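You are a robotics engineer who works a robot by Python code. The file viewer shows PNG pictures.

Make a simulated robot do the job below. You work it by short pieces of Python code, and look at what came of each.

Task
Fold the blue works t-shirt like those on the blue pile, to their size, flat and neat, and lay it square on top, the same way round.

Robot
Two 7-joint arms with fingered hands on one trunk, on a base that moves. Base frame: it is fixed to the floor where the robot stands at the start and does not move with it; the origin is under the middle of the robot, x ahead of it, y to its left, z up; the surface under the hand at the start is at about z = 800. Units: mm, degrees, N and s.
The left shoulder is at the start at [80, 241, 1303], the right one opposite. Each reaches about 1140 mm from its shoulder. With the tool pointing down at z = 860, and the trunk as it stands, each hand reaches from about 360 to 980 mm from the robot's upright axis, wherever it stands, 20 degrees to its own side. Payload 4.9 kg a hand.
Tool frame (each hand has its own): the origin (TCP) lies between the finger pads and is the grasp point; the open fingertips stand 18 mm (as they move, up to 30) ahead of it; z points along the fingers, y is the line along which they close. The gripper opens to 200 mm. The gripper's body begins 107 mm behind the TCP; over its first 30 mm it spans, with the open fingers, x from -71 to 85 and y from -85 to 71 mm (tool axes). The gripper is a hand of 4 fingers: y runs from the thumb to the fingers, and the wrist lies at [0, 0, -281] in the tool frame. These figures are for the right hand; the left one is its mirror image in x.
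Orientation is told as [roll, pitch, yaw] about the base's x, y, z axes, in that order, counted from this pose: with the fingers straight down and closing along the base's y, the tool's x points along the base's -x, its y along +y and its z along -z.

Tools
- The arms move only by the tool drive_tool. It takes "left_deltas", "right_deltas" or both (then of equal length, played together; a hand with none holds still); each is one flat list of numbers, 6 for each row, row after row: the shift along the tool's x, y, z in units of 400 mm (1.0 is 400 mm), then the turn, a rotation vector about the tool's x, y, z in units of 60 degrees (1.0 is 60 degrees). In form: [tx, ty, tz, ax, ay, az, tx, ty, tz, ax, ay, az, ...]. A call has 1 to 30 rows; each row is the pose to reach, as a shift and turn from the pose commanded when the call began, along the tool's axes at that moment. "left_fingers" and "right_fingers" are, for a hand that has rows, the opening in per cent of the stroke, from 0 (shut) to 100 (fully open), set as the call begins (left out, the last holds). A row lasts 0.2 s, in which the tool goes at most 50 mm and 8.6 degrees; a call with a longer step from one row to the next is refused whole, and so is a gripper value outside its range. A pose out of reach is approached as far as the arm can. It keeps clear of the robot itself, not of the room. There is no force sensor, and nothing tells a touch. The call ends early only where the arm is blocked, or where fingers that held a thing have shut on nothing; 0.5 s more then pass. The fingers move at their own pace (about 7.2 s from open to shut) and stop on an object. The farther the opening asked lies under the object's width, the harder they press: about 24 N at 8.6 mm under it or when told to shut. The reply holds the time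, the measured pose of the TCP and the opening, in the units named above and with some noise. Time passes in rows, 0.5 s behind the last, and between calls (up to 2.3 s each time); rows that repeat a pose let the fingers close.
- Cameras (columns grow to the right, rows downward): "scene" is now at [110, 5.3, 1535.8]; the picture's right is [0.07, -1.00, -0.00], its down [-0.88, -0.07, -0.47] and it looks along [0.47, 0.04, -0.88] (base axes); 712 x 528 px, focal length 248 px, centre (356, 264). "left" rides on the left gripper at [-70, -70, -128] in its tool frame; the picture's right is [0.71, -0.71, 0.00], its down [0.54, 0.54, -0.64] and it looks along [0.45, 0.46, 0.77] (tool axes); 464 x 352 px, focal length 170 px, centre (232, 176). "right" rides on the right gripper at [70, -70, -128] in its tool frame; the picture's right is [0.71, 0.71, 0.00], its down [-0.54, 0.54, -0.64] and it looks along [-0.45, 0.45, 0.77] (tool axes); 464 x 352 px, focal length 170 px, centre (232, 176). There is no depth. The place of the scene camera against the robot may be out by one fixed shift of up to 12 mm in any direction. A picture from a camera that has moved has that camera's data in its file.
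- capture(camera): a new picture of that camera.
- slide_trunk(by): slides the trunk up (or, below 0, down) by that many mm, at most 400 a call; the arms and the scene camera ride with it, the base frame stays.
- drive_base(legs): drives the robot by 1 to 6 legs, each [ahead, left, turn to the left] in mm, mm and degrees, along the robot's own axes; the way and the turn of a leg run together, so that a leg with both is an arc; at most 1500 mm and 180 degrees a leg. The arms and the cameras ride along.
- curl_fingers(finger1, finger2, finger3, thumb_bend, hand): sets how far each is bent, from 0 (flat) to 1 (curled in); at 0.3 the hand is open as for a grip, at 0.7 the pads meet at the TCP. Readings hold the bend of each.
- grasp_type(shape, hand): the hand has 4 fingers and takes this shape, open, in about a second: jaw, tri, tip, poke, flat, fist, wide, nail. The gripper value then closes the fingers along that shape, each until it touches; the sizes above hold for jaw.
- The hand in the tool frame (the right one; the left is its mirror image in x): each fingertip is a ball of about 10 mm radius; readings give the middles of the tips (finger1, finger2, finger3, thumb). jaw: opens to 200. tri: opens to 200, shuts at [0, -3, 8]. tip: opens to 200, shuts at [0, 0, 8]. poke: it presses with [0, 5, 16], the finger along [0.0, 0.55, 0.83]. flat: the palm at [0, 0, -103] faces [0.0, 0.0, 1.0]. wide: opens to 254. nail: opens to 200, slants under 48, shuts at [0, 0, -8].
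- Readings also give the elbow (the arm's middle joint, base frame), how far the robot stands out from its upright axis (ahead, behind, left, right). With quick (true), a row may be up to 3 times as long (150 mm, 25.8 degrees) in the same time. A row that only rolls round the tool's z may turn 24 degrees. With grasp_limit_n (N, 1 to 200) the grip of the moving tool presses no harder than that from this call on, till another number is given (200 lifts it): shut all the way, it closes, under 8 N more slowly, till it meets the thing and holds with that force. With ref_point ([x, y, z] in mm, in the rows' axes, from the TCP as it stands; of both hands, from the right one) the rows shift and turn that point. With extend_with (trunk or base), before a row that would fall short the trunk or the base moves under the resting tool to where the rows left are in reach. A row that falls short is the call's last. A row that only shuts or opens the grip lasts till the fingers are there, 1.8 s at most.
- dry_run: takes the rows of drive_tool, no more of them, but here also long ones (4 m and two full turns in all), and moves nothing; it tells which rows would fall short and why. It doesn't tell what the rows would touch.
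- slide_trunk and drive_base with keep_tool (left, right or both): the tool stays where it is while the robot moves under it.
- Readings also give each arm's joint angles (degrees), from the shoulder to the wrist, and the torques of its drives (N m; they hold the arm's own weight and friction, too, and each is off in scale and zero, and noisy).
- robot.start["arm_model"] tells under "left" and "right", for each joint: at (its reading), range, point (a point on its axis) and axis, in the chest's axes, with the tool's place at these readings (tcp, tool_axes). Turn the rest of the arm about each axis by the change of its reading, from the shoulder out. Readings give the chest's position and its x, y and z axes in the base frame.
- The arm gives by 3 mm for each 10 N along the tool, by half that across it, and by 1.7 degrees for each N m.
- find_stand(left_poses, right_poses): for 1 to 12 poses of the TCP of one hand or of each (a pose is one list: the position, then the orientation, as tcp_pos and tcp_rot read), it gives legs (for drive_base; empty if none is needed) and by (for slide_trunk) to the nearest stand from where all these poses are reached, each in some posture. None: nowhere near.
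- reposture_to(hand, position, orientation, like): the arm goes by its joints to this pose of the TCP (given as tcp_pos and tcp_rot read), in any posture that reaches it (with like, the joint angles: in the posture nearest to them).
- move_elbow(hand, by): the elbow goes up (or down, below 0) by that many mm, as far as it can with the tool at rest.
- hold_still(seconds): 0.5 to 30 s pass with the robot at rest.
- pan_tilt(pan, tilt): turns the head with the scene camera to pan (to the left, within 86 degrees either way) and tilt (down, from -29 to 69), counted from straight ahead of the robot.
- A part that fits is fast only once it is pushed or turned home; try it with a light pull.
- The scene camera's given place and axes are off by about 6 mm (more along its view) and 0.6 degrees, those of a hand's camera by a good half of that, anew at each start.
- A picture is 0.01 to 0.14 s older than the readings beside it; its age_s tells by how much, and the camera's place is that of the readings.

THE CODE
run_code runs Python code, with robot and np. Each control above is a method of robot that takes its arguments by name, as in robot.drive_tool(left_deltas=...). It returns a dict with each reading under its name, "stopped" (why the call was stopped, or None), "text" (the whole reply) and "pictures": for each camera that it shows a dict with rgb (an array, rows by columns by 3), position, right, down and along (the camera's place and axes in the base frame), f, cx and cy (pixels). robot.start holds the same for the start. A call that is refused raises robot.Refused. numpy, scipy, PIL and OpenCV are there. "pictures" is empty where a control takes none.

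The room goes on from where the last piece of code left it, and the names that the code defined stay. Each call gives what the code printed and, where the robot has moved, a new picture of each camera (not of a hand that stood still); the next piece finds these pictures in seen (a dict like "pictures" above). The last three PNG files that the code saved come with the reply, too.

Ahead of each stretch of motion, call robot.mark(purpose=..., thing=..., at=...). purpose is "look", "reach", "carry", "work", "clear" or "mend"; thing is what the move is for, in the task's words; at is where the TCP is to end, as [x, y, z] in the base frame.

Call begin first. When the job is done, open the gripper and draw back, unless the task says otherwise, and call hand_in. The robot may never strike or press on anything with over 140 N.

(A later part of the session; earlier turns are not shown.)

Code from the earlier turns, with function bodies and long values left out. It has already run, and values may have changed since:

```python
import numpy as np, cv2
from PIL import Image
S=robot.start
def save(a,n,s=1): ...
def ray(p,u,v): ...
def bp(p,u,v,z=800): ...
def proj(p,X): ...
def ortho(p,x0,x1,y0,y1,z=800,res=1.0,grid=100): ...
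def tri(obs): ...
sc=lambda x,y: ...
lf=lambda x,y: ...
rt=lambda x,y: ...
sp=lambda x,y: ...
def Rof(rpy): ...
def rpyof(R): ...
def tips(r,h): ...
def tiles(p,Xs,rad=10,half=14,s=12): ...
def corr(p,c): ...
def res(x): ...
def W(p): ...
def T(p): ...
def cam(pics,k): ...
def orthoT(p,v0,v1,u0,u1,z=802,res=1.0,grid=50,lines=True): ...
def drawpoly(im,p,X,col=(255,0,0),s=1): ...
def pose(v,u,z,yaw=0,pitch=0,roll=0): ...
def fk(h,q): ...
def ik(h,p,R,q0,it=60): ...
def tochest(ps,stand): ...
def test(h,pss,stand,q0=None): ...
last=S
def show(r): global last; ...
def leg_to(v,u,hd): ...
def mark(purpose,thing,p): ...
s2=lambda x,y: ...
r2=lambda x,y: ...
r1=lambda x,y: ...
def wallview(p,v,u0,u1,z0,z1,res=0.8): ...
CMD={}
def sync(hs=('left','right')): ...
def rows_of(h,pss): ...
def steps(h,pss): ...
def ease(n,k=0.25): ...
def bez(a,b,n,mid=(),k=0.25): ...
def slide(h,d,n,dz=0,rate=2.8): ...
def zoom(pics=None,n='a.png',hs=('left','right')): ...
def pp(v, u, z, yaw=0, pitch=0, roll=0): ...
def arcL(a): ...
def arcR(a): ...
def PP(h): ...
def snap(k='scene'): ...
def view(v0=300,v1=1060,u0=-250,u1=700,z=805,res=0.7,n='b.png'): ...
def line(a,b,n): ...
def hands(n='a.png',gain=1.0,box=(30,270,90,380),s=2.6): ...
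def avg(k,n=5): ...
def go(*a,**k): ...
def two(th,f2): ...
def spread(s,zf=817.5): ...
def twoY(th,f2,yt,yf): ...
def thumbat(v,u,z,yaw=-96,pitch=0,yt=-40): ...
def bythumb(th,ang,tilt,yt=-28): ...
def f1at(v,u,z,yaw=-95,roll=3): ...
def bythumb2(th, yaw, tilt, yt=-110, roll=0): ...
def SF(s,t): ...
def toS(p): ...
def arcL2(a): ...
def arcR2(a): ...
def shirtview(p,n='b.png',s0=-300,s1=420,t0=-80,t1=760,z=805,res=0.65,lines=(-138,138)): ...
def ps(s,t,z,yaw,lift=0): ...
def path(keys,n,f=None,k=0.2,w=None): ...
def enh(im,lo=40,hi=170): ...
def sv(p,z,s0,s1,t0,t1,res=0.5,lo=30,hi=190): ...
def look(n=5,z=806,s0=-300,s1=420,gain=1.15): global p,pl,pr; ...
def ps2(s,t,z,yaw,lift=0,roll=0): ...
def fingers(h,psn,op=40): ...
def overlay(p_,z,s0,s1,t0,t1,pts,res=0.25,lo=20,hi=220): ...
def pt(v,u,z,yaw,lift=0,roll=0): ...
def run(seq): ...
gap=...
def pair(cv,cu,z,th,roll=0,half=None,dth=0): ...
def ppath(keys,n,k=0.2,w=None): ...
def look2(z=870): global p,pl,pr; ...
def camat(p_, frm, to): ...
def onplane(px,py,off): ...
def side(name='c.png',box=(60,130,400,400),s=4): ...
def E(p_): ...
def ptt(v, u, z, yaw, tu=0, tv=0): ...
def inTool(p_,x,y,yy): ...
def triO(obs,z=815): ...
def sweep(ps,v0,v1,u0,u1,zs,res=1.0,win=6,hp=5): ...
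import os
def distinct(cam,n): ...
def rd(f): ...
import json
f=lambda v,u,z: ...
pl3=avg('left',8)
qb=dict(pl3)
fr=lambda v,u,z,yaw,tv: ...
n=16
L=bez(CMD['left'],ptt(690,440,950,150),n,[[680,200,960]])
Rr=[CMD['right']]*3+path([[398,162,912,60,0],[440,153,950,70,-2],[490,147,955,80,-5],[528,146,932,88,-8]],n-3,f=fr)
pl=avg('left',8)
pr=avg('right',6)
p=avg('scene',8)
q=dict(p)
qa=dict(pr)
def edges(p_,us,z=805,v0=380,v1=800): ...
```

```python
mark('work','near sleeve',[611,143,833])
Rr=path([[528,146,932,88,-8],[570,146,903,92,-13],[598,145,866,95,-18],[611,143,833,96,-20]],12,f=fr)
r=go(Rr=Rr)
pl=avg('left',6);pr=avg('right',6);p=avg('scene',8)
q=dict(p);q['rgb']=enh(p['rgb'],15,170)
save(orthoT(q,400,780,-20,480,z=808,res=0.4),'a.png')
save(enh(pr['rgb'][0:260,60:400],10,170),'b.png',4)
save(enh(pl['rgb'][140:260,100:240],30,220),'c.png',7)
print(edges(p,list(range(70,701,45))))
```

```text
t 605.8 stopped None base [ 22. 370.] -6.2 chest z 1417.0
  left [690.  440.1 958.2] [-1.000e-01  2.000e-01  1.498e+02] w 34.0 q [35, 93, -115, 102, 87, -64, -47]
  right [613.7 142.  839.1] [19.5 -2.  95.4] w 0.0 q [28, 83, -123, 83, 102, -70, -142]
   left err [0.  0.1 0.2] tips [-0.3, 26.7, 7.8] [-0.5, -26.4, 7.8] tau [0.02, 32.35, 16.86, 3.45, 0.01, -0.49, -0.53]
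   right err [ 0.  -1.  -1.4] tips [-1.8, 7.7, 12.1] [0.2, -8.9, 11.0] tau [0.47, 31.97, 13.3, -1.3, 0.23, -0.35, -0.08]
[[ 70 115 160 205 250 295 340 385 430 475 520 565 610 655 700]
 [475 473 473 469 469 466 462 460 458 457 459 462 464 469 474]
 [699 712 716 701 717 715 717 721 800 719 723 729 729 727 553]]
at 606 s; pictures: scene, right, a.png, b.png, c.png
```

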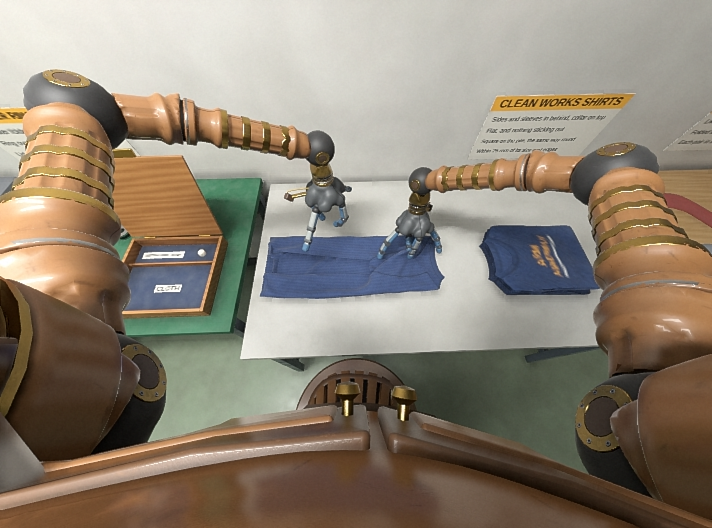

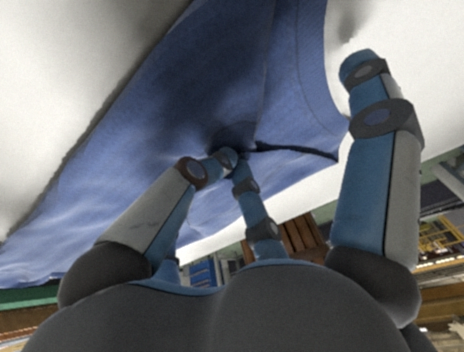

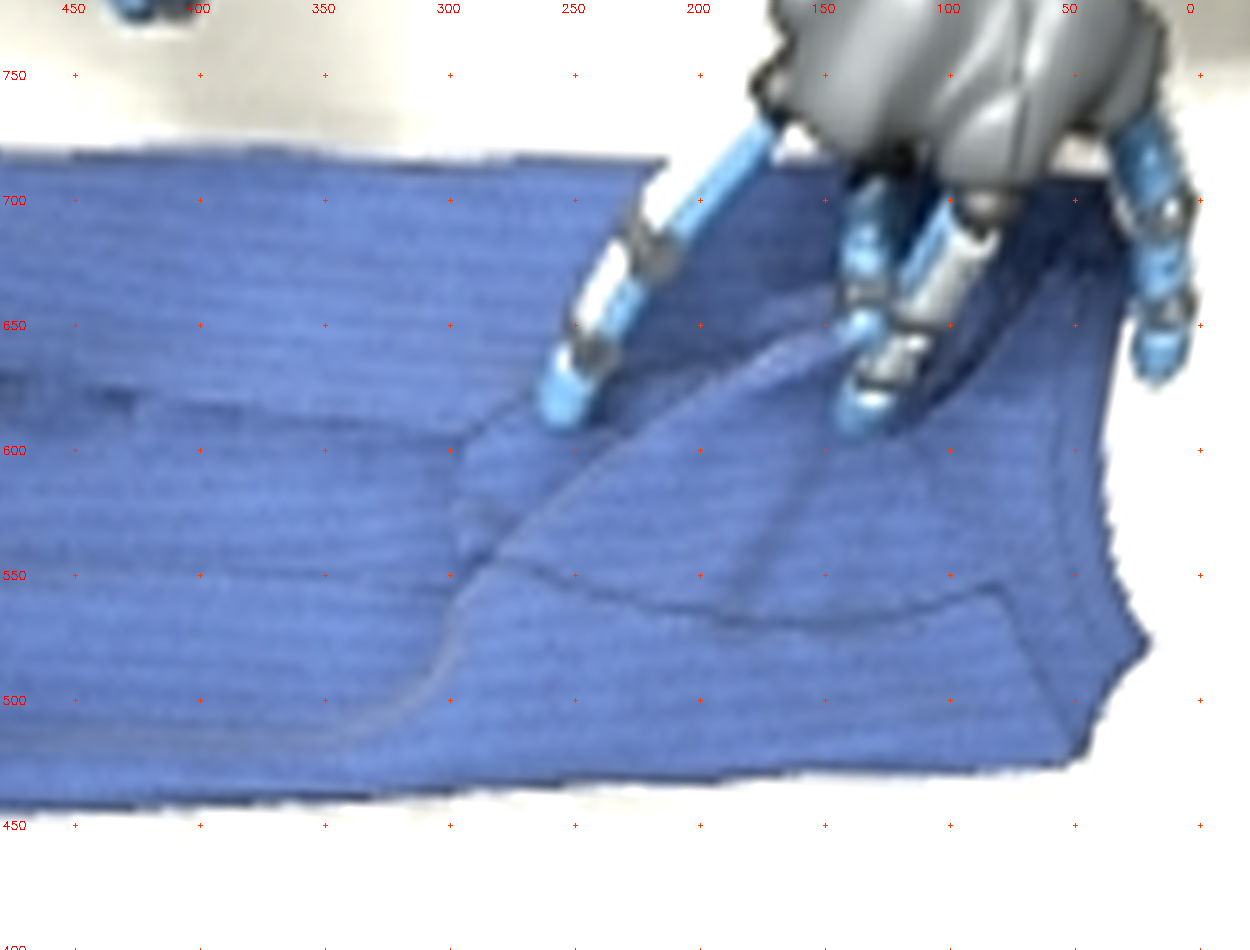

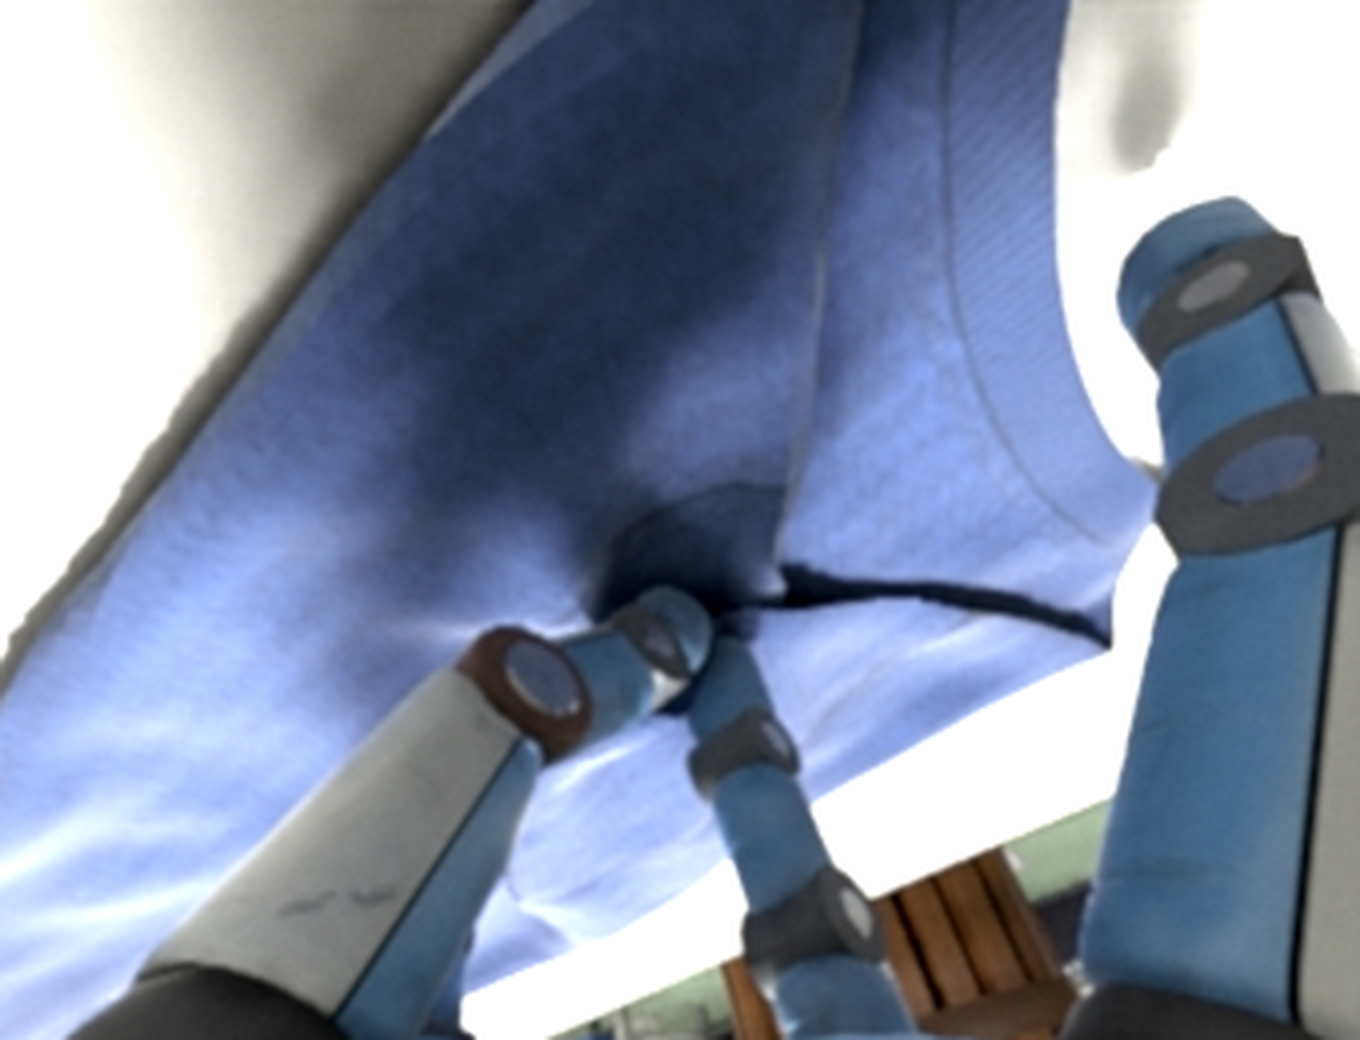

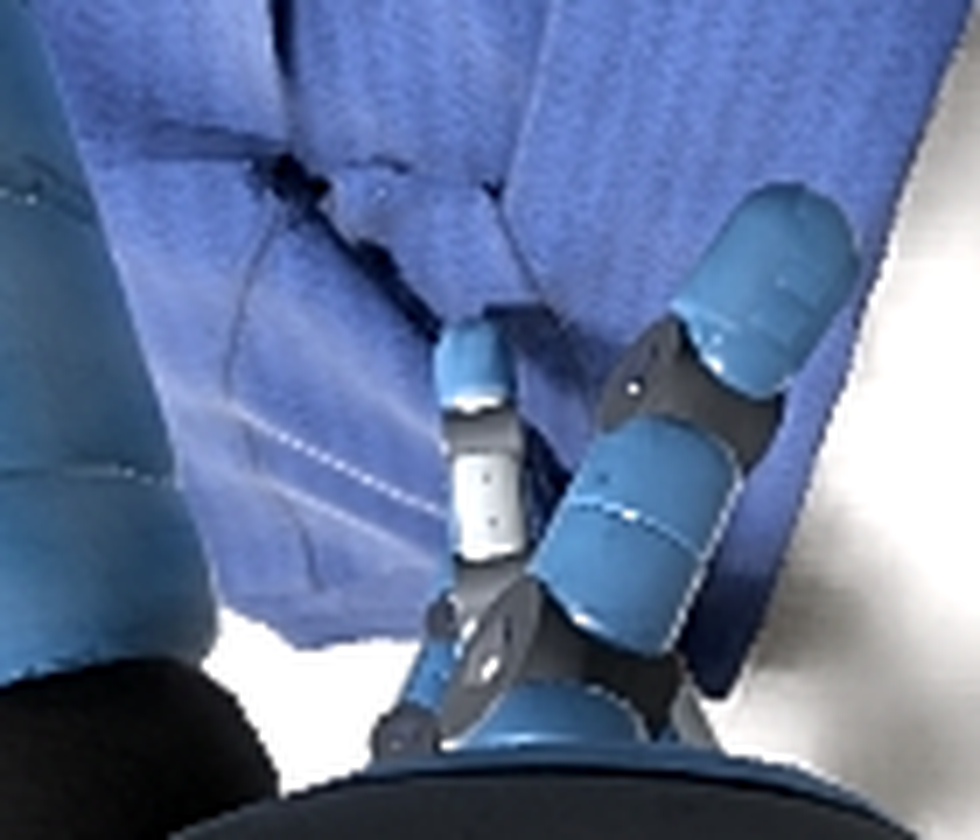

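```python
r=go(Rr=path([[611,143,833,96,-20],[600,145,832,96,-20],[590,147,829,96,-20]],5,f=fr))
mark('clear','near sleeve',[560,220,930])
r=go(Rr=[CMD['right']]*2,rf=30)
Rr=path([[590,147,829,96,-20],[597,148,860,92,-16],[590,175,905,70,-8],[560,220,935,35,0]],14,f=fr);print(steps('right',Rr))
r=go(Rr=Rr)
pl=avg('left',6);pr=avg('right',6);p=avg('scene',8)
q=dict(p);q['rgb']=enh(p['rgb'],15,170)
save(orthoT(q,400,780,-20,480,z=808,res=0.4),'a.png')
save(enh(pr['rgb'],10,190),'b.png',3)
print(edges(p,list(range(70,701,45))))
```

```text
t 607.2 stopped None base [ 22. 370.] -6.2 chest z 1417.0
  left [690.  440.2 958.2] [-1.000e-01  2.000e-01  1.498e+02] w 34.0 q [35, 93, -115, 102, 87, -64, -47]
  right [592.8 146.2 835.4] [20.  -2.1 95.4] w 0.0 q [29, 82, -123, 86, 101, -69, -139]
   left err [-0.   0.2  0.2] tips [-0.3, 26.7, 7.8] [-0.5, -26.4, 7.8] tau [-0.51, 31.22, 16.28, 3.53, -0.11, -0.28, -0.47]
   right err [ 0.  -0.8 -1.1] tips [-1.8, 7.7, 12.1] [0.2, -8.9, 11.0] tau [0.61, 30.31, 14.02, -1.21, 0.5, -0.36, 0.02]
t 608.7 stopped None base [ 22. 370.] -6.2 chest z 1417.0
  left [690.1 440.2 958.2] [-1.000e-01  2.000e-01  1.498e+02] w 34.0 q [35, 93, -115, 102, 87, -64, -47]
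  right [593.  146.2 835.5] [20.  -2.1 95.4] w 32.2 q [29, 82, -123, 86, 101, -69, -140]
   left err [0.1 0.2 0.2] tips [-0.3, 26.7, 7.8] [-0.5, -26.4, 7.8] tau [-0.81, 31.2, 16.36, 3.67, -0.04, -0.25, -0.37]
   right err [ 0.3 -0.8 -1. ] tips [0.9, 24.9, 8.0] [-0.1, -25.0, 7.6] tau [0.86, 30.94, 13.62, -0.38, 0.4, -0.27, -0.04]
(np.float64(16.9), np.float64(9.6))
Traceback (most recent call last):
  File "code221", line 5, in <module>
    r=go(Rr=Rr)
  File "code33", line 6, in go
    r=_go(*a,**k)
  File "code13", line 20, in go
    r=robot.drive_tool(**a,**kw)
Refused: row 11 steps farther than a row can; nothing moved
at 609 s; pictures: scene, right
```

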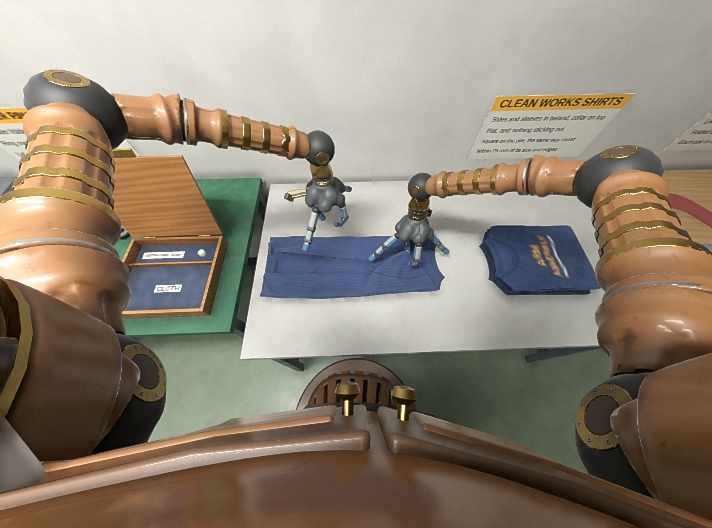

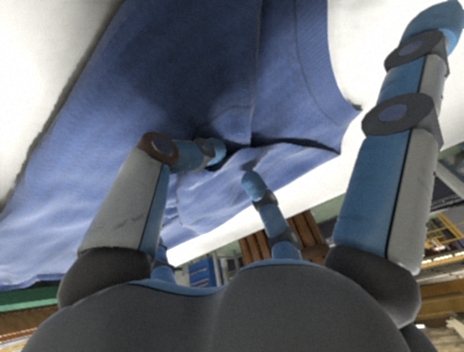

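```python
Rr=path([[590,147,829,96,-20],[597,148,865,86,-15],[585,165,905,65,-7],[560,190,935,40,0]],14,f=fr);print(steps('right',Rr))
r=go(Rr=Rr)
pl=avg('left',6);pr=avg('right',8);p=avg('scene',8)
q=dict(p);q['rgb']=enh(p['rgb'],15,170)
save(orthoT(q,400,780,-20,480,z=808,res=0.4),'a.png')
save(enh(pr['rgb'],10,190),'b.png',3)
qa=dict(pr);qa['rgb']=enh(pr['rgb'],20,190)
save(orthoT(qa,420,750,0,360,z=812,res=0.36),'c.png')
print(edges(p,list(range(70,701,45))))
```

```text
(np.float64(12.5), np.float64(6.7))
t 612.0 stopped None base [ 22. 370.] -6.2 chest z 1416.2
  left [689.4 440.1 957.7] [-1.000e-01  2.000e-01  1.498e+02] w 34.0 q [35, 93, -115, 102, 87, -64, -47]
  right [560.7 188.8 941.4] [-0.1 -0.1 39.9] w 32.2 q [34, 97, -123, 117, 81, -58, -52]
   left err [-0.6  0.1 -0.3] tips [-0.3, 26.7, 7.8] [-0.5, -26.4, 7.8] tau [-0.98, 31.32, 16.51, 3.77, -0.12, -0.23, -0.33]
   right err [ 0.7 -1.2 -1.6] tips [0.9, 24.9, 8.0] [-0.1, -25.0, 7.6] tau [0.19, 26.74, 13.63, -0.22, 0.07, 0.18, -0.01]
[[ 70 115 160 205 250 295 340 385 430 475 520 565 610 655 700]
 [471 471 471 468 466 463 459 460 458 456 458 462 464 469 475]
 [661 652 675 797 789 716 717 721 800 720 723 729 730 727 553]]
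at 612 s; pictures: scene, right, a.png, b.png, c.png
```

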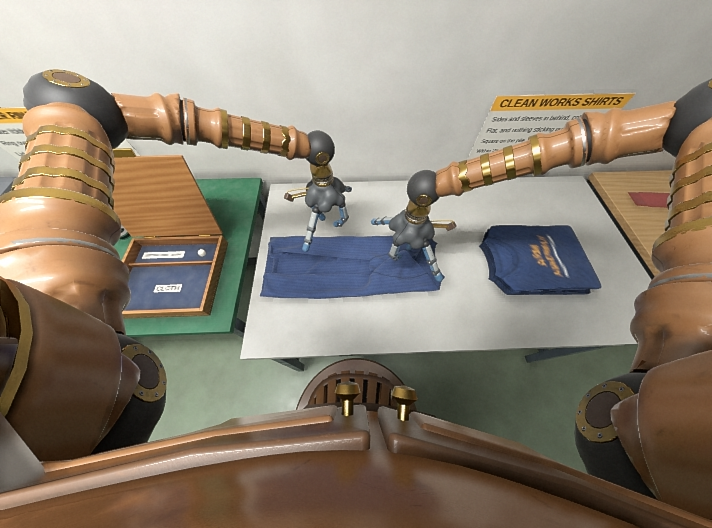

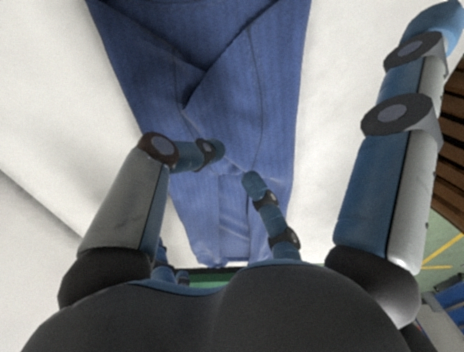

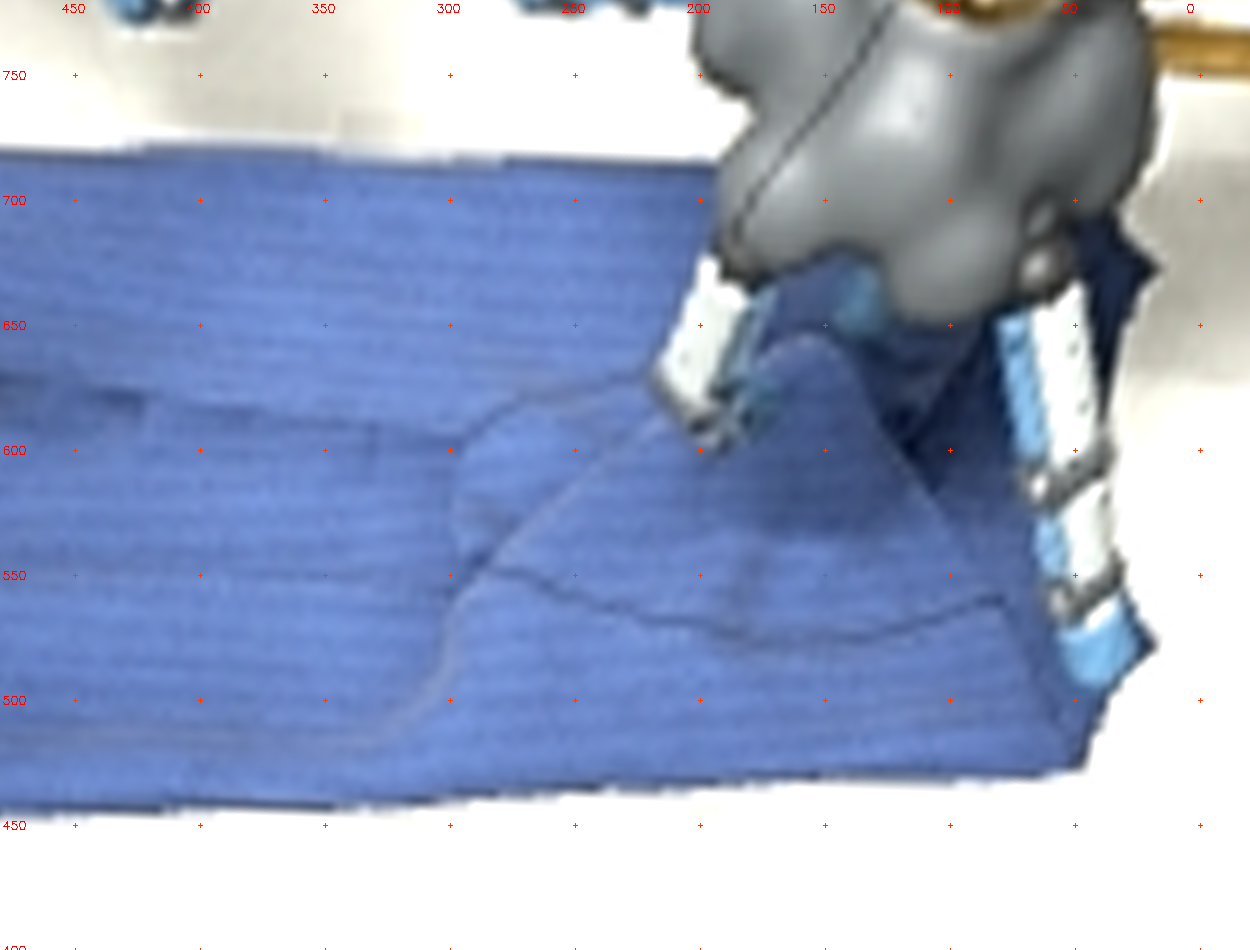

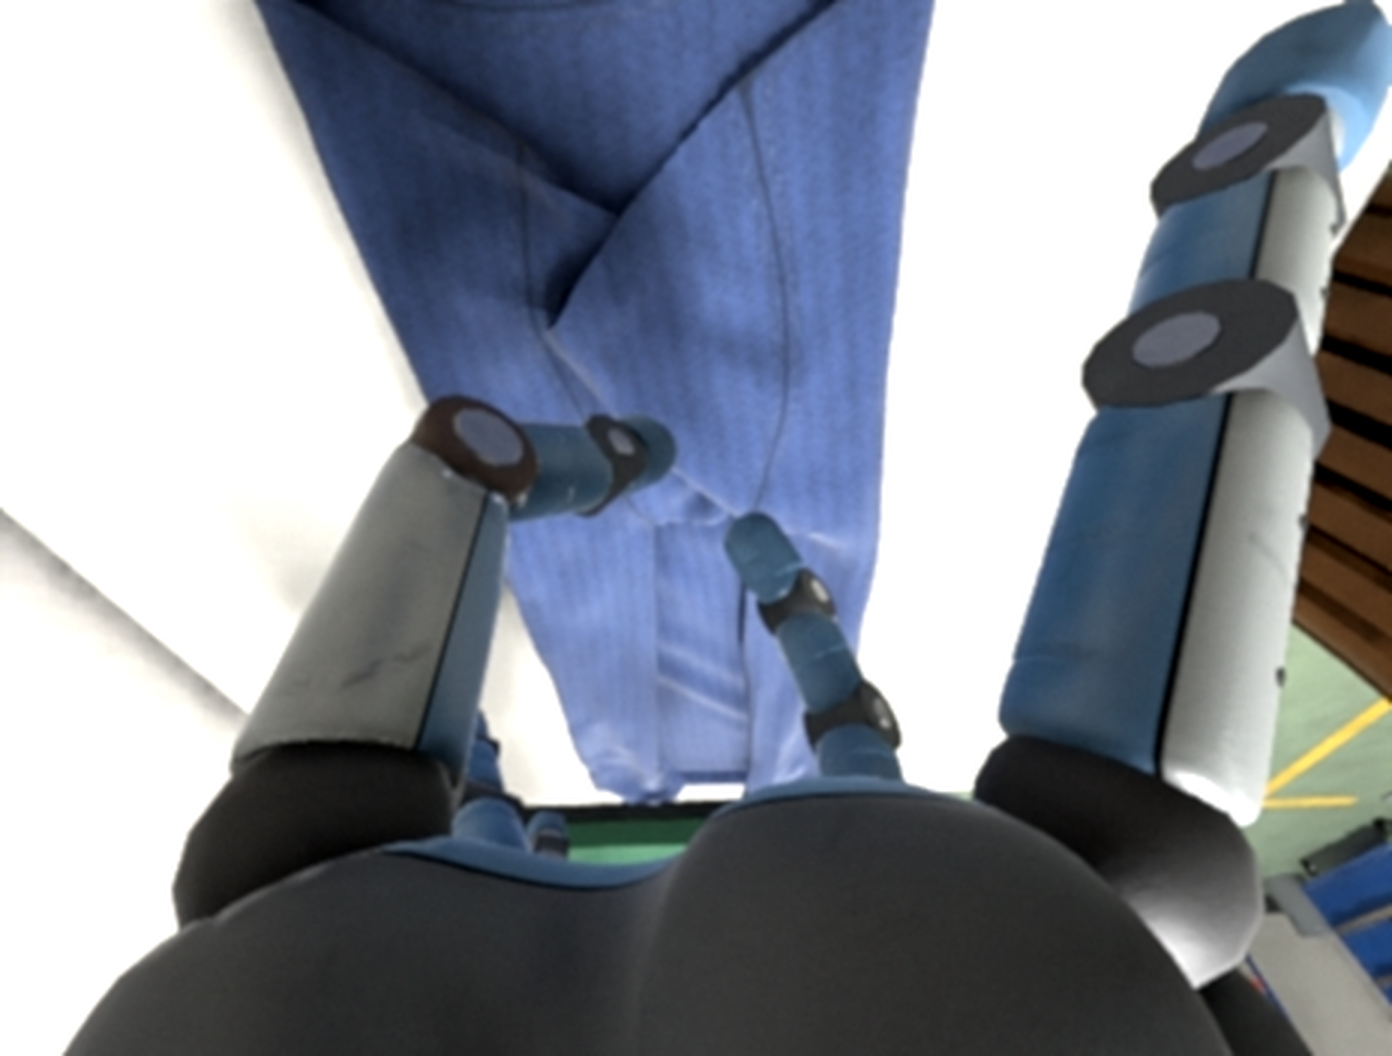

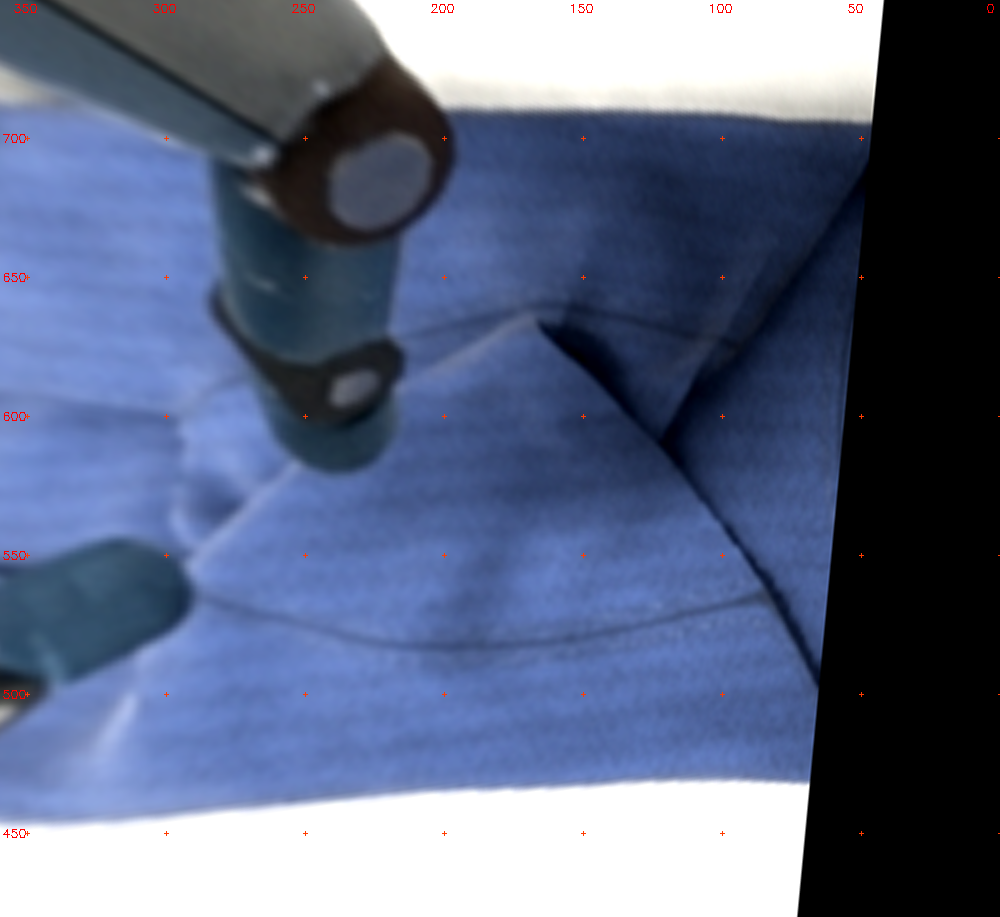

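```python
print(triO([(pr,635,168),(p,645,155)],z=812)[0],triO([(pr,536,287),(p,555,286)],z=812)[0])
st=(22,370,-6.2,113)
def hp(cu,z,tu,yl=160,yr=-20,vl=712,vr=488): return ptt(vl,cu,z,yl,tu=tu),ptt(vr,cu,z,yr,tu=tu)
for yl,yr in ((160,-20),(200,20)):
    K=[hp(684,860,0,yl,yr),hp(684,816,0,yl,yr),hp(560,1000,5,yl,yr),hp(380,1050,15,yl,yr),hp(200,980,25,yl,yr),hp(85,835,30,yl,yr)]
    print(yl,yr,[gap(a,b,30) for a,b in K])
    test('left',[k[0] for k in K],st,last['left_joint angles']);test('right',[k[1] for k in K],st,last['right_joint angles'])
print(S['arm_model']['left'] if 0 else [j['range'] for j in S['arm_model']['left']['joints']] if 'joints' in S['arm_model']['left'] else S['arm_model']['left'].keys())
```

```text
[628.1 160.9 837.6] [542.3 283.6 823.7]
160 -20 [np.float64(73.0), np.float64(73.0), np.float64(73.0), np.float64(73.0), np.float64(73.0), np.float64(73.0)]
l [712. 684. 868.] [  54.   88. -124.   94.   85.  -57.  -62.] 0.2 0.0 elbow [362. 583. -37.]
l [712. 684. 824.] [  53.   84. -126.   90.   83.  -54.  -63.] 0.0 0.0 elbow [368. 574. -68.]
l [ 712.  559. 1008.] [  44.   99. -115.  103.   91.  -68.  -47.] 0.1 0.0 elbow [420. 523.  51.]
l [ 712.  378. 1058.] [  19.  100. -113.   91.   97.  -82.  -35.] 0.1 0.0 elbow [505. 350.  66.]
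l [712. 197. 987.] [ -12.   89. -117.   54.   98.  -91.  -39.] 0.1 0.0 elbow [503. 111. -26.]
l [712.  81. 842.] [ -31.   74. -120.   24.   96.  -86.  -46.] 56.9 4.5 elbow [ 420.  -10. -137.]
r [488. 684. 868.] [ -25.   75. -106.   71.   81.  -70.   24.] 0.1 0.0 elbow [ 449.  -25. -121.]
r [488. 684. 824.] [ -26.   72. -107.   67.   80.  -67.   22.] 0.0 0.0 elbow [ 435.  -18. -146.]
r [ 488.  559. 1008.] [  -2.   86. -103.  104.   82.  -73.   31.] 0.0 0.0 elbow [ 518. -183.  -36.]
r [ 488.  378. 1058.] [  29.   89. -103.  127.   81.  -65.   23.] 0.0 0.0 elbow [ 485. -422.  -12.]
r [488. 197. 987.] [  59.   85. -114.  128.   84.  -52.   -9.] 0.0 0.0 elbow [ 332. -604.  -52.]
r [488.  81. 842.] [  71.   76. -126.  110.   92.  -45.  -43.] 0.0 0.0 elbow [ 249. -634. -128.]
200 20 [np.float64(73.0), np.float64(73.0), np.float64(73.0), np.float64(73.0), np.float64(73.0), np.float64(73.0)]
l [712. 684. 868.] [  55.   87. -123.   94.   84.  -58.  -22.] 0.0 0.0 elbow [359. 586. -44.]
l [712. 684. 824.] [  54.   83. -125.   90.   82.  -56.  -23.] 0.0 0.0 elbow [364. 576. -74.]
l [ 712.  559. 1008.] [  45.   97. -114.  103.   90.  -70.   -7.] 0.1 0.0 elbow [418. 527.  43.]
l [ 712.  378. 1058.] [  20.   99. -112.   91.   96.  -83.    5.] 0.1 0.0 elbow [505. 353.  59.]
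l [712. 197. 987.] [ -12.   88. -116.   54.   96.  -92.    1.] 0.1 0.0 elbow [503. 113. -30.]
l [712.  81. 842.] [ -31.   74. -119.   24.   95.  -86.   -6.] 56.7 4.5 elbow [ 420.  -10. -138.]
r [488. 684. 868.] [ -25.   77. -109.   71.   84.  -68.  -16.] 0.1 0.0 elbow [ 450.  -20. -110.]
r [488. 684. 824.] [ -27.   74. -110.   67.   82.  -66.  -18.] 0.0 0.0 elbow [ 436.  -13. -136.]
r [ 488.  559. 1008.] [  -3.   89. -106.  104.   84.  -70.   -9.] 0.0 0.0 elbow [ 518. -177.  -16.]
r [ 488.  378. 1058.] [  28.   93. -105.  127.   83.  -61.  -17.] 0.0 0.0 elbow [ 487. -416.   15.]
r [488. 197. 987.] [  58.   89. -116.  128.   85.  -48.  -49.] 0.0 0.0 elbow [ 344. -599.  -25.]
r [488.  81. 842.] [  69.   79. -128.  110.   94.  -42.  -83.] 0.0 0.0 elbow [ 263. -633. -110.]
dict_keys(['at', 'range', 'point', 'axis', 'slides', 'tcp', 'tool_axes'])
at 612 s; pictures: none, as the robot has not moved
```

```python
fs=sorted([f for f in os.listdir('pics') if f.endswith('png')],key=lambda f:int(f.split('_')[0]))
Sf=[f for f in fs if 'scene' in f]
grp=[];prev=None
for f in Sf:
    a=np.asarray(Image.open('pics/'+f).convert('L').resize((89,66))).astype(float);a/=a.mean()
    if prev is None or np.abs(a-prev).mean()>0.02: grp.append(f);prev=a
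print(len(grp),grp)
sel=[g for g in grp if 330<int(g.split('_')[0])<760]
print(len(sel))
def tile(names,crop,cols,s):
    ims=[]
    for f in names:
        a=enh(rd(f)[crop[0]:crop[1],crop[2]:crop[3]],5,220).copy();cv2.putText(a,f[:4],(3,14),0,0.5,(255,0,0),1);ims.append(a)
    while len(ims)%cols: ims.append(ims[0]*0)
    return np.vstack([np.hstack(ims[i:i+cols]) for i in range(0,len(ims),cols)])
save(tile(sel[:30],(110,400,160,520),6,1),'a.png')
```

```text
114 ['000_scene.png', '008_scene.png', '014_scene.png', '022_scene.png', '027_scene.png', '033_scene.png', '039_scene.png', '042_scene.png', '046_scene.png', '051_scene.png', '067_scene.png', '079_scene.png', '091_scene.png', '111_scene.png', '139_scene.png', '152_scene.png', '164_scene.png', '188_scene.png', '204_scene.png', '219_scene.png', '240_scene.png', '246_scene.png', '251_scene.png', '266_scene.png', '268_scene.png', '286_scene.png', '292_scene.png', '304_scene.png', '310_scene.png', '331_scene.png', '338_scene.png', '341_scene.png', '349_scene.png', '363_scene.png', '371_scene.png', '378_scene.png', '427_scene.png', '456_scene.png', '469_scene.png', '482_scene.png', '495_scene.png', '509_scene.png', '523_scene.png', '553_scene.png', '555_scene.png', '571_scene.png', '573_scene.png', '586_scene.png', '599_scene.png', '615_scene.png', '655_scene.png', '663_scene.png', '687_scene.png', '724_scene.png', '732_scene.png', '736_scene.png', '749_scene.png', '777_scene.png', '790_scene.png', '810_scene.png', '820_scene.png', '824_scene.png', '834_scene.png', '843_scene.png', '871_scene.png', '912_scene.png', '946_scene.png', '961_scene.png', '967_scene.png', '973_scene.png', '980_scene.png', '997_scene.png', '1001_scene.png', '1009_scene.png', '1016_scene.png', '1030_scene.png', '1051_scene.png', '1064_scene.png',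 '1073_scene.png', '1086_scene.png', '1099_scene.png', '1108_scene.png', '1118_scene.png', '1133_scene.png', '1145_scene.png', '1159_scene.png', '1172_scene.png', '1183_scene.png', '1196_scene.png', '1211_scene.png', '1222_scene.png', '1234_scene.png', '1261_scene.png', '1286_scene.png', '1306_scene.png', '1332_scene.png', '1348_scene.png', '1362_scene.png', '1375_scene.png', '1387_scene.png', '1395_scene.png', '1412_scene.png', '1456_scene.png', '1481_scene.png', '1485_scene.png', '1492_scene.png', '1539_scene.png', '1566_scene.png', '1614_scene.png', '1664_scene.png', '1682_scene.png', '1706_scene.png', '1728_scene.png', '1756_scene.png']
28
at 612 s; pictures: none, as the robot has not moved
```

View /workdir/runs/start0/a.png

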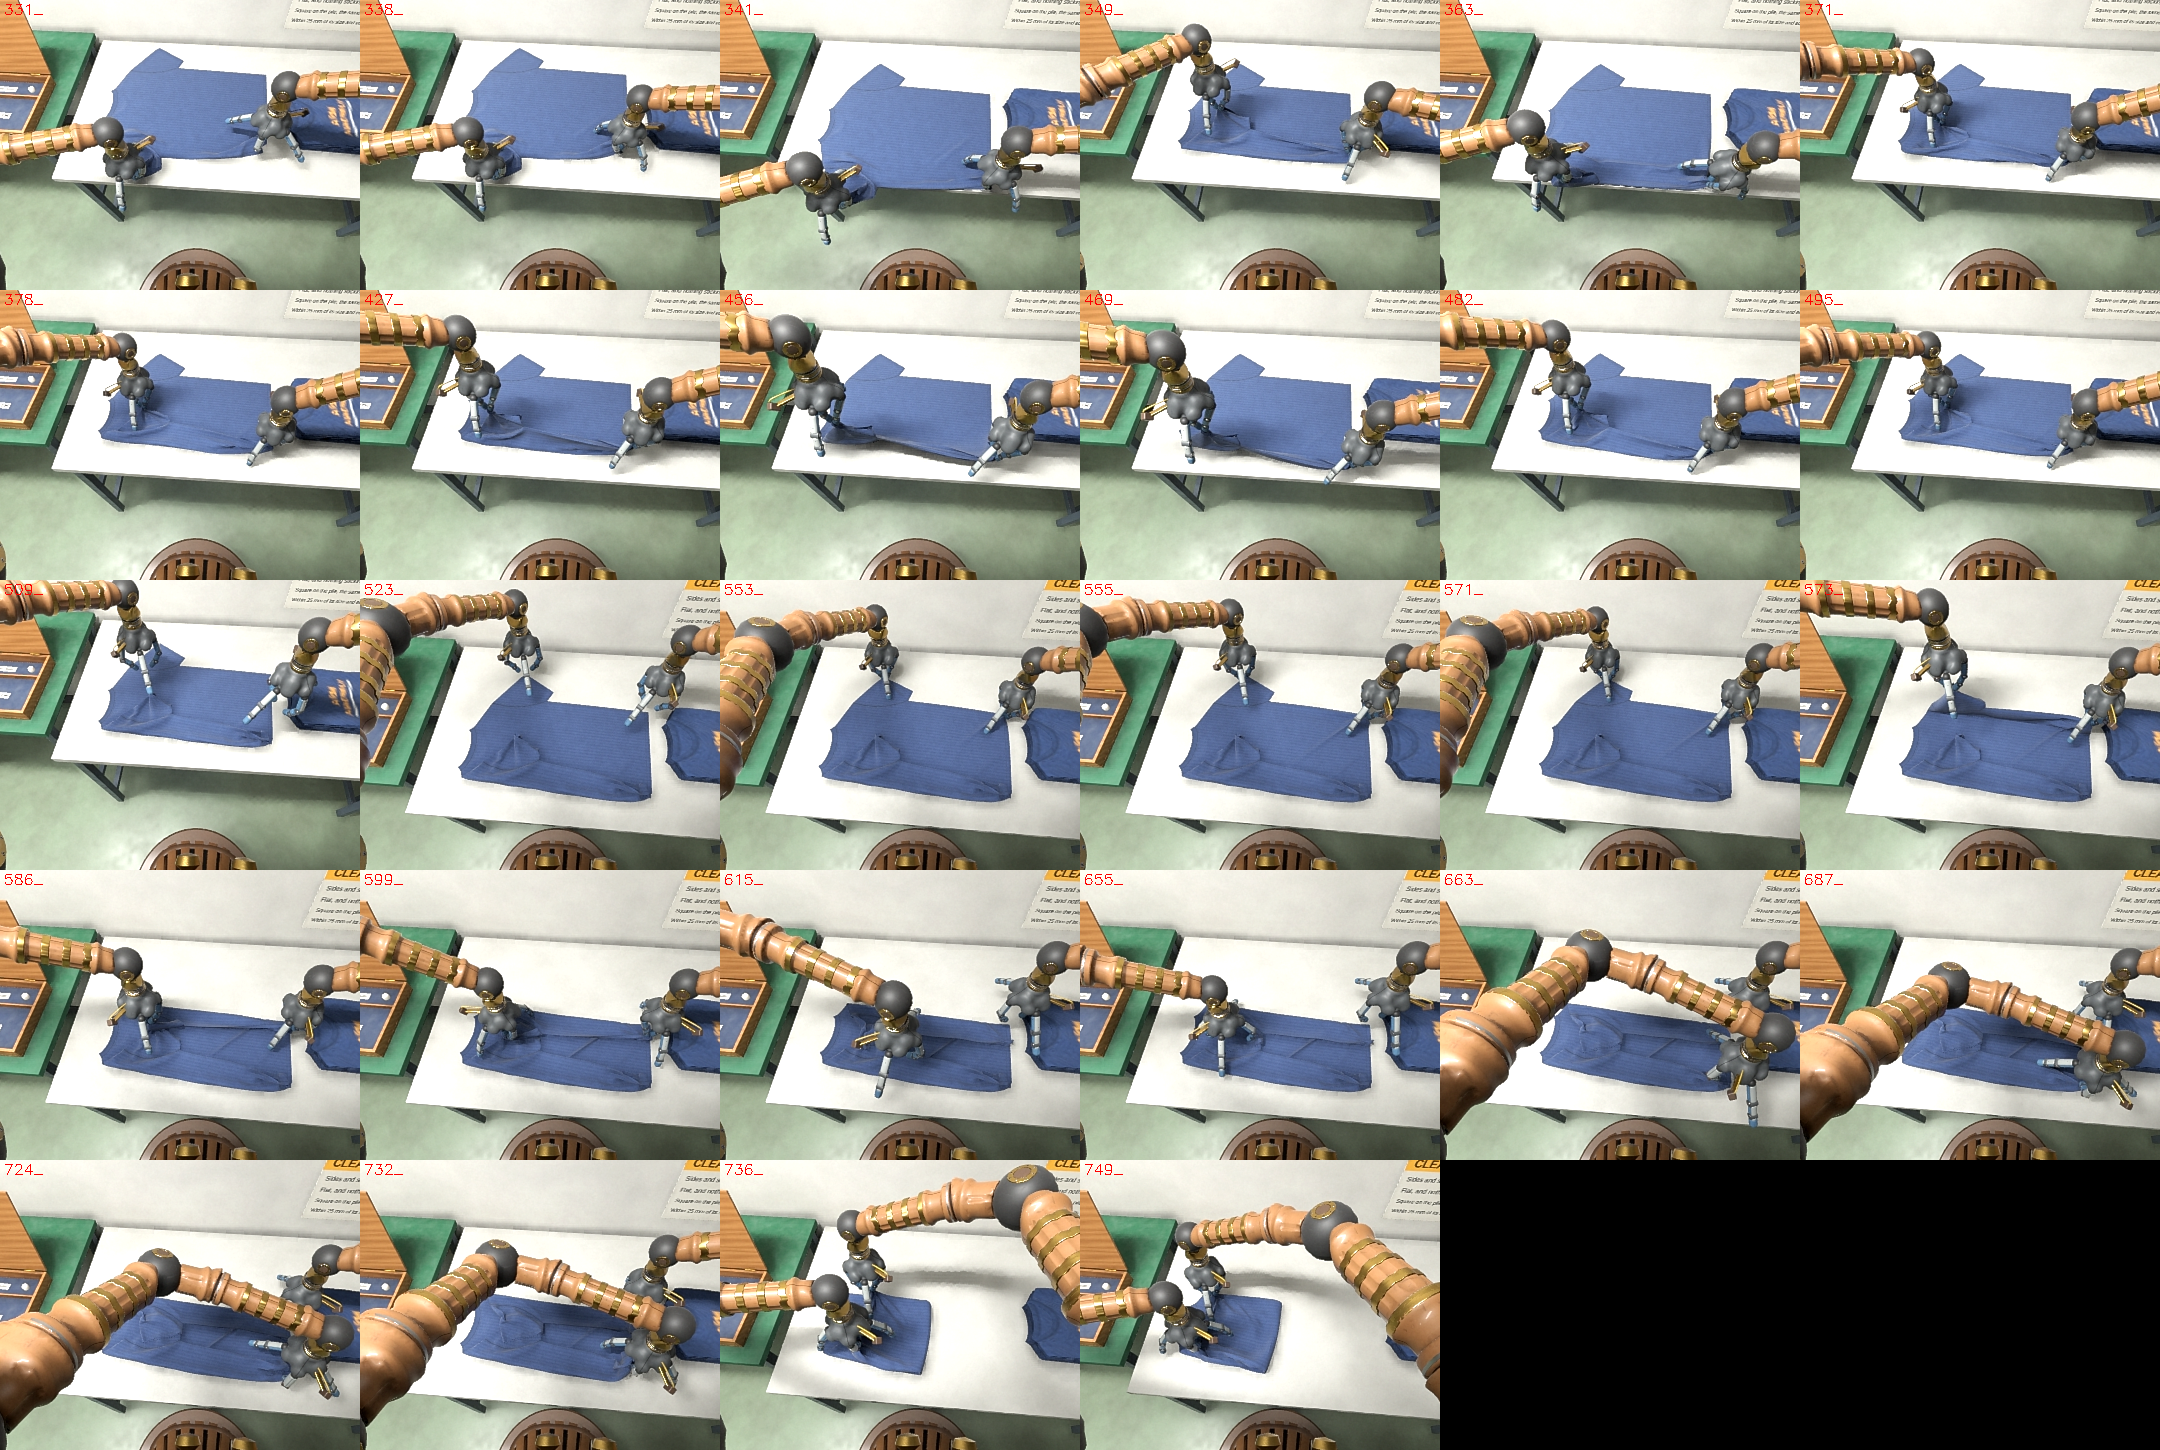

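```python
def loadpic(f):
    d=json.load(open('pics/'+f.replace('.png','.json')));return d
print(loadpic('749_scene.png'))
print([f for f in fs if 730<int(f.split('_')[0])<830])
save(tile(['732_scene.png','736_scene.png','749_scene.png','777_scene.png','790_scene.png','810_scene.png'],(170,400,200,480),3,1),'a.png',2.2)
```

```text
{'position': [207.4, 159.1, 1648.7], 'right': [-0.3016, -0.9534, 0.0024], 'down': [-0.8416, 0.265, -0.4707], 'along': [0.4481, -0.144, -0.8823], 'f': 247.6, 'cx': 356.0, 'cy': 264.0, 'age_s': 0.038}
['731_right.png', '732_left.png', '732_scene.png', '732_right.png', '734_right.png', '734_scene.png', '734_left.png', '736_scene.png', '737_scene.png', '738_scene.png', '739_scene.png', '740_scene.png', '741_left.png', '742_left.png', '743_left.png', '744_right.png', '745_right.png', '746_right.png', '747_left.png', '747_scene.png', '747_right.png', '749_scene.png', '750_scene.png', '751_scene.png', '752_scene.png', '753_scene.png', '754_left.png', '755_left.png', '756_left.png', '757_right.png', '758_right.png', '759_right.png', '760_left.png', '760_scene.png', '760_right.png', '761_left.png', '762_left.png', '763_left.png', '764_left.png', '765_left.png', '766_left.png', '767_right.png', '768_right.png', '769_right.png', '770_right.png', '771_right.png', '772_right.png', '774_left.png', '775_right.png', '777_scene.png', '778_scene.png', '779_scene.png', '780_scene.png', '781_scene.png', '782_left.png', '783_left.png', '784_left.png', '785_right.png', '786_right.png', '787_right.png', '788_left.png', '788_scene.png', '788_right.png', '790_scene.png', '790_right.png', '790_left.png', '791_left.png', '792_left.png', '793_left.png', '794_left.png', '795_left.png', '796_right.png', '797_right.png', '798_right.png', '799_right.png', '800_right.png',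 '802_left.png', '803_left.png', '804_left.png', '805_left.png', '806_right.png', '807_right.png', '808_right.png', '809_right.png', '810_scene.png', '810_right.png', '810_left.png', '812_left.png', '813_right.png', '815_left.png', '816_right.png', '818_left.png', '819_right.png', '820_left.png', '820_right.png', '820_scene.png', '822_scene.png', '822_left.png', '822_right.png', '824_scene.png', '825_scene.png', '826_scene.png', '827_scene.png', '828_scene.png', '829_left.png']
at 612 s; pictures: a.png
```

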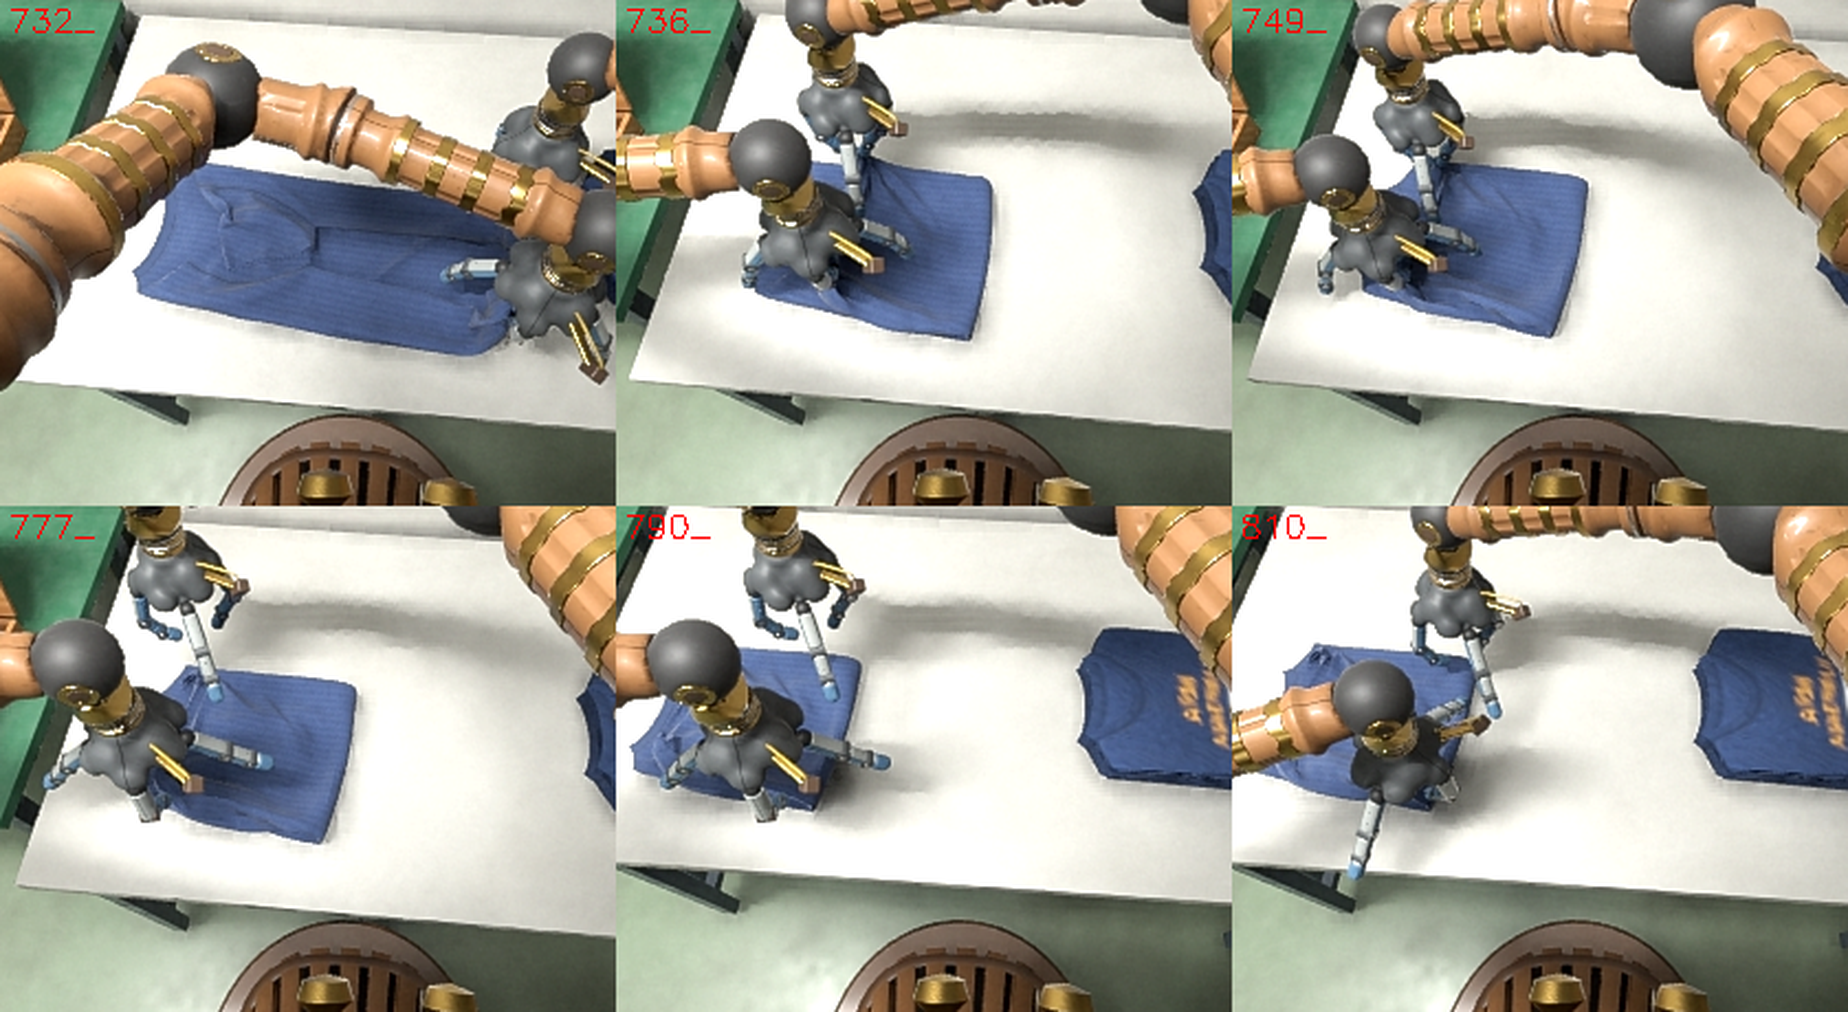

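```python
print(np.array(S['arm_model']['left']['range']).tolist());print(np.array(S['arm_model']['right']['range']).tolist())
def reach(h,pss,stand,q):
    out=[]
    for ps_ in pss:
        p_,R_=tochest(ps_,stand);q,ep,er=ik(h,p_,R_,q);out.append((q.round().astype(int).tolist(),round(ep)))
    return out
K=[hp(684,816,0),hp(560,1000,5),hp(380,1050,15),hp(200,980,22),hp(80,835,28),hp(60,900,10)]
for stv,stu,hd in [(22,370,-20),(30,330,-12),(30,300,-6.2),(30,270,0),(30,340,-18),(40,320,-12),(40,280,-6)]:
    a=reach('left',[k[0] for k in K],(stv,stu,hd,113),last['left_joint angles']);b=reach('right',[k[1] for k in K],(stv,stu,hd,113),last['right_joint angles'])
    print((stv,stu,hd),'L',a[0],a[4],'R',b[0],b[4])
```

```text
[[-107.0, 107.0], [-66.0, 124.0], [-147.0, 147.0], [2.0, 147.0], [-164.0, 164.0], [-115.0, 115.0], [-172.0, 172.0]]
[[-107.0, 107.0], [-66.0, 124.0], [-147.0, 147.0], [2.0, 147.0], [-164.0, 164.0], [-115.0, 115.0], [-172.0, 172.0]]
(22, 370, -20) L ([71, 89, -132, 98, 81, -49, -59], 0) ([-21, 72, -120, 18, 99, -88, -48], 17) R ([-42, 70, -102, 55, 80, -69, 11], 0) ([53, 70, -117, 103, 89, -55, -43], 0)
(30, 330, -12) L ([64, 87, -129, 94, 83, -51, -65], 0) ([-27, 72, -119, 18, 97, -88, -50], 17) R ([-39, 71, -102, 53, 81, -69, 15], 0) ([60, 74, -124, 111, 85, -47, -34], 0)
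(30, 300, -6.2) L ([59, 85, -127, 89, 85, -53, -70], 0) ([-31, 72, -118, 18, 96, -87, -51], 18) R ([-38, 71, -103, 51, 83, -68, 16], 0) ([63, 77, -128, 115, 82, -42, -26], 0)
(30, 270, 0) L ([52, 83, -125, 83, 87, -55, -76], 0) ([-40, 69, -118, 6, 96, -87, -59], 22) R ([-35, 71, -103, 49, 84, -68, 17], 0) ([66, 81, -133, 119, 77, -35, -17], 0)
(30, 340, -18) L ([71, 89, -132, 97, 82, -49, -63], 0) ([-26, 70, -120, 11, 100, -88, -52], 1) R ([-45, 70, -101, 50, 81, -69, 11], 0) ([54, 71, -120, 107, 87, -52, -37], 0)
(40, 320, -12) L ([66, 87, -130, 95, 83, -51, -65], 0) ([-29, 71, -119, 14, 99, -88, -52], 4) R ([-41, 70, -102, 53, 81, -69, 15], 0) ([60, 74, -125, 113, 84, -46, -31], 0)
(40, 280, -6) L ([60, 86, -128, 89, 85, -53, -72], 0) ([-34, 70, -119, 11, 98, -88, -55], 1) R ([-41, 71, -102, 47, 83, -68, 15], 0) ([62, 78, -130, 117, 78, -40, -21], 0)
at 612 s; pictures: none, as the robot has not moved
```

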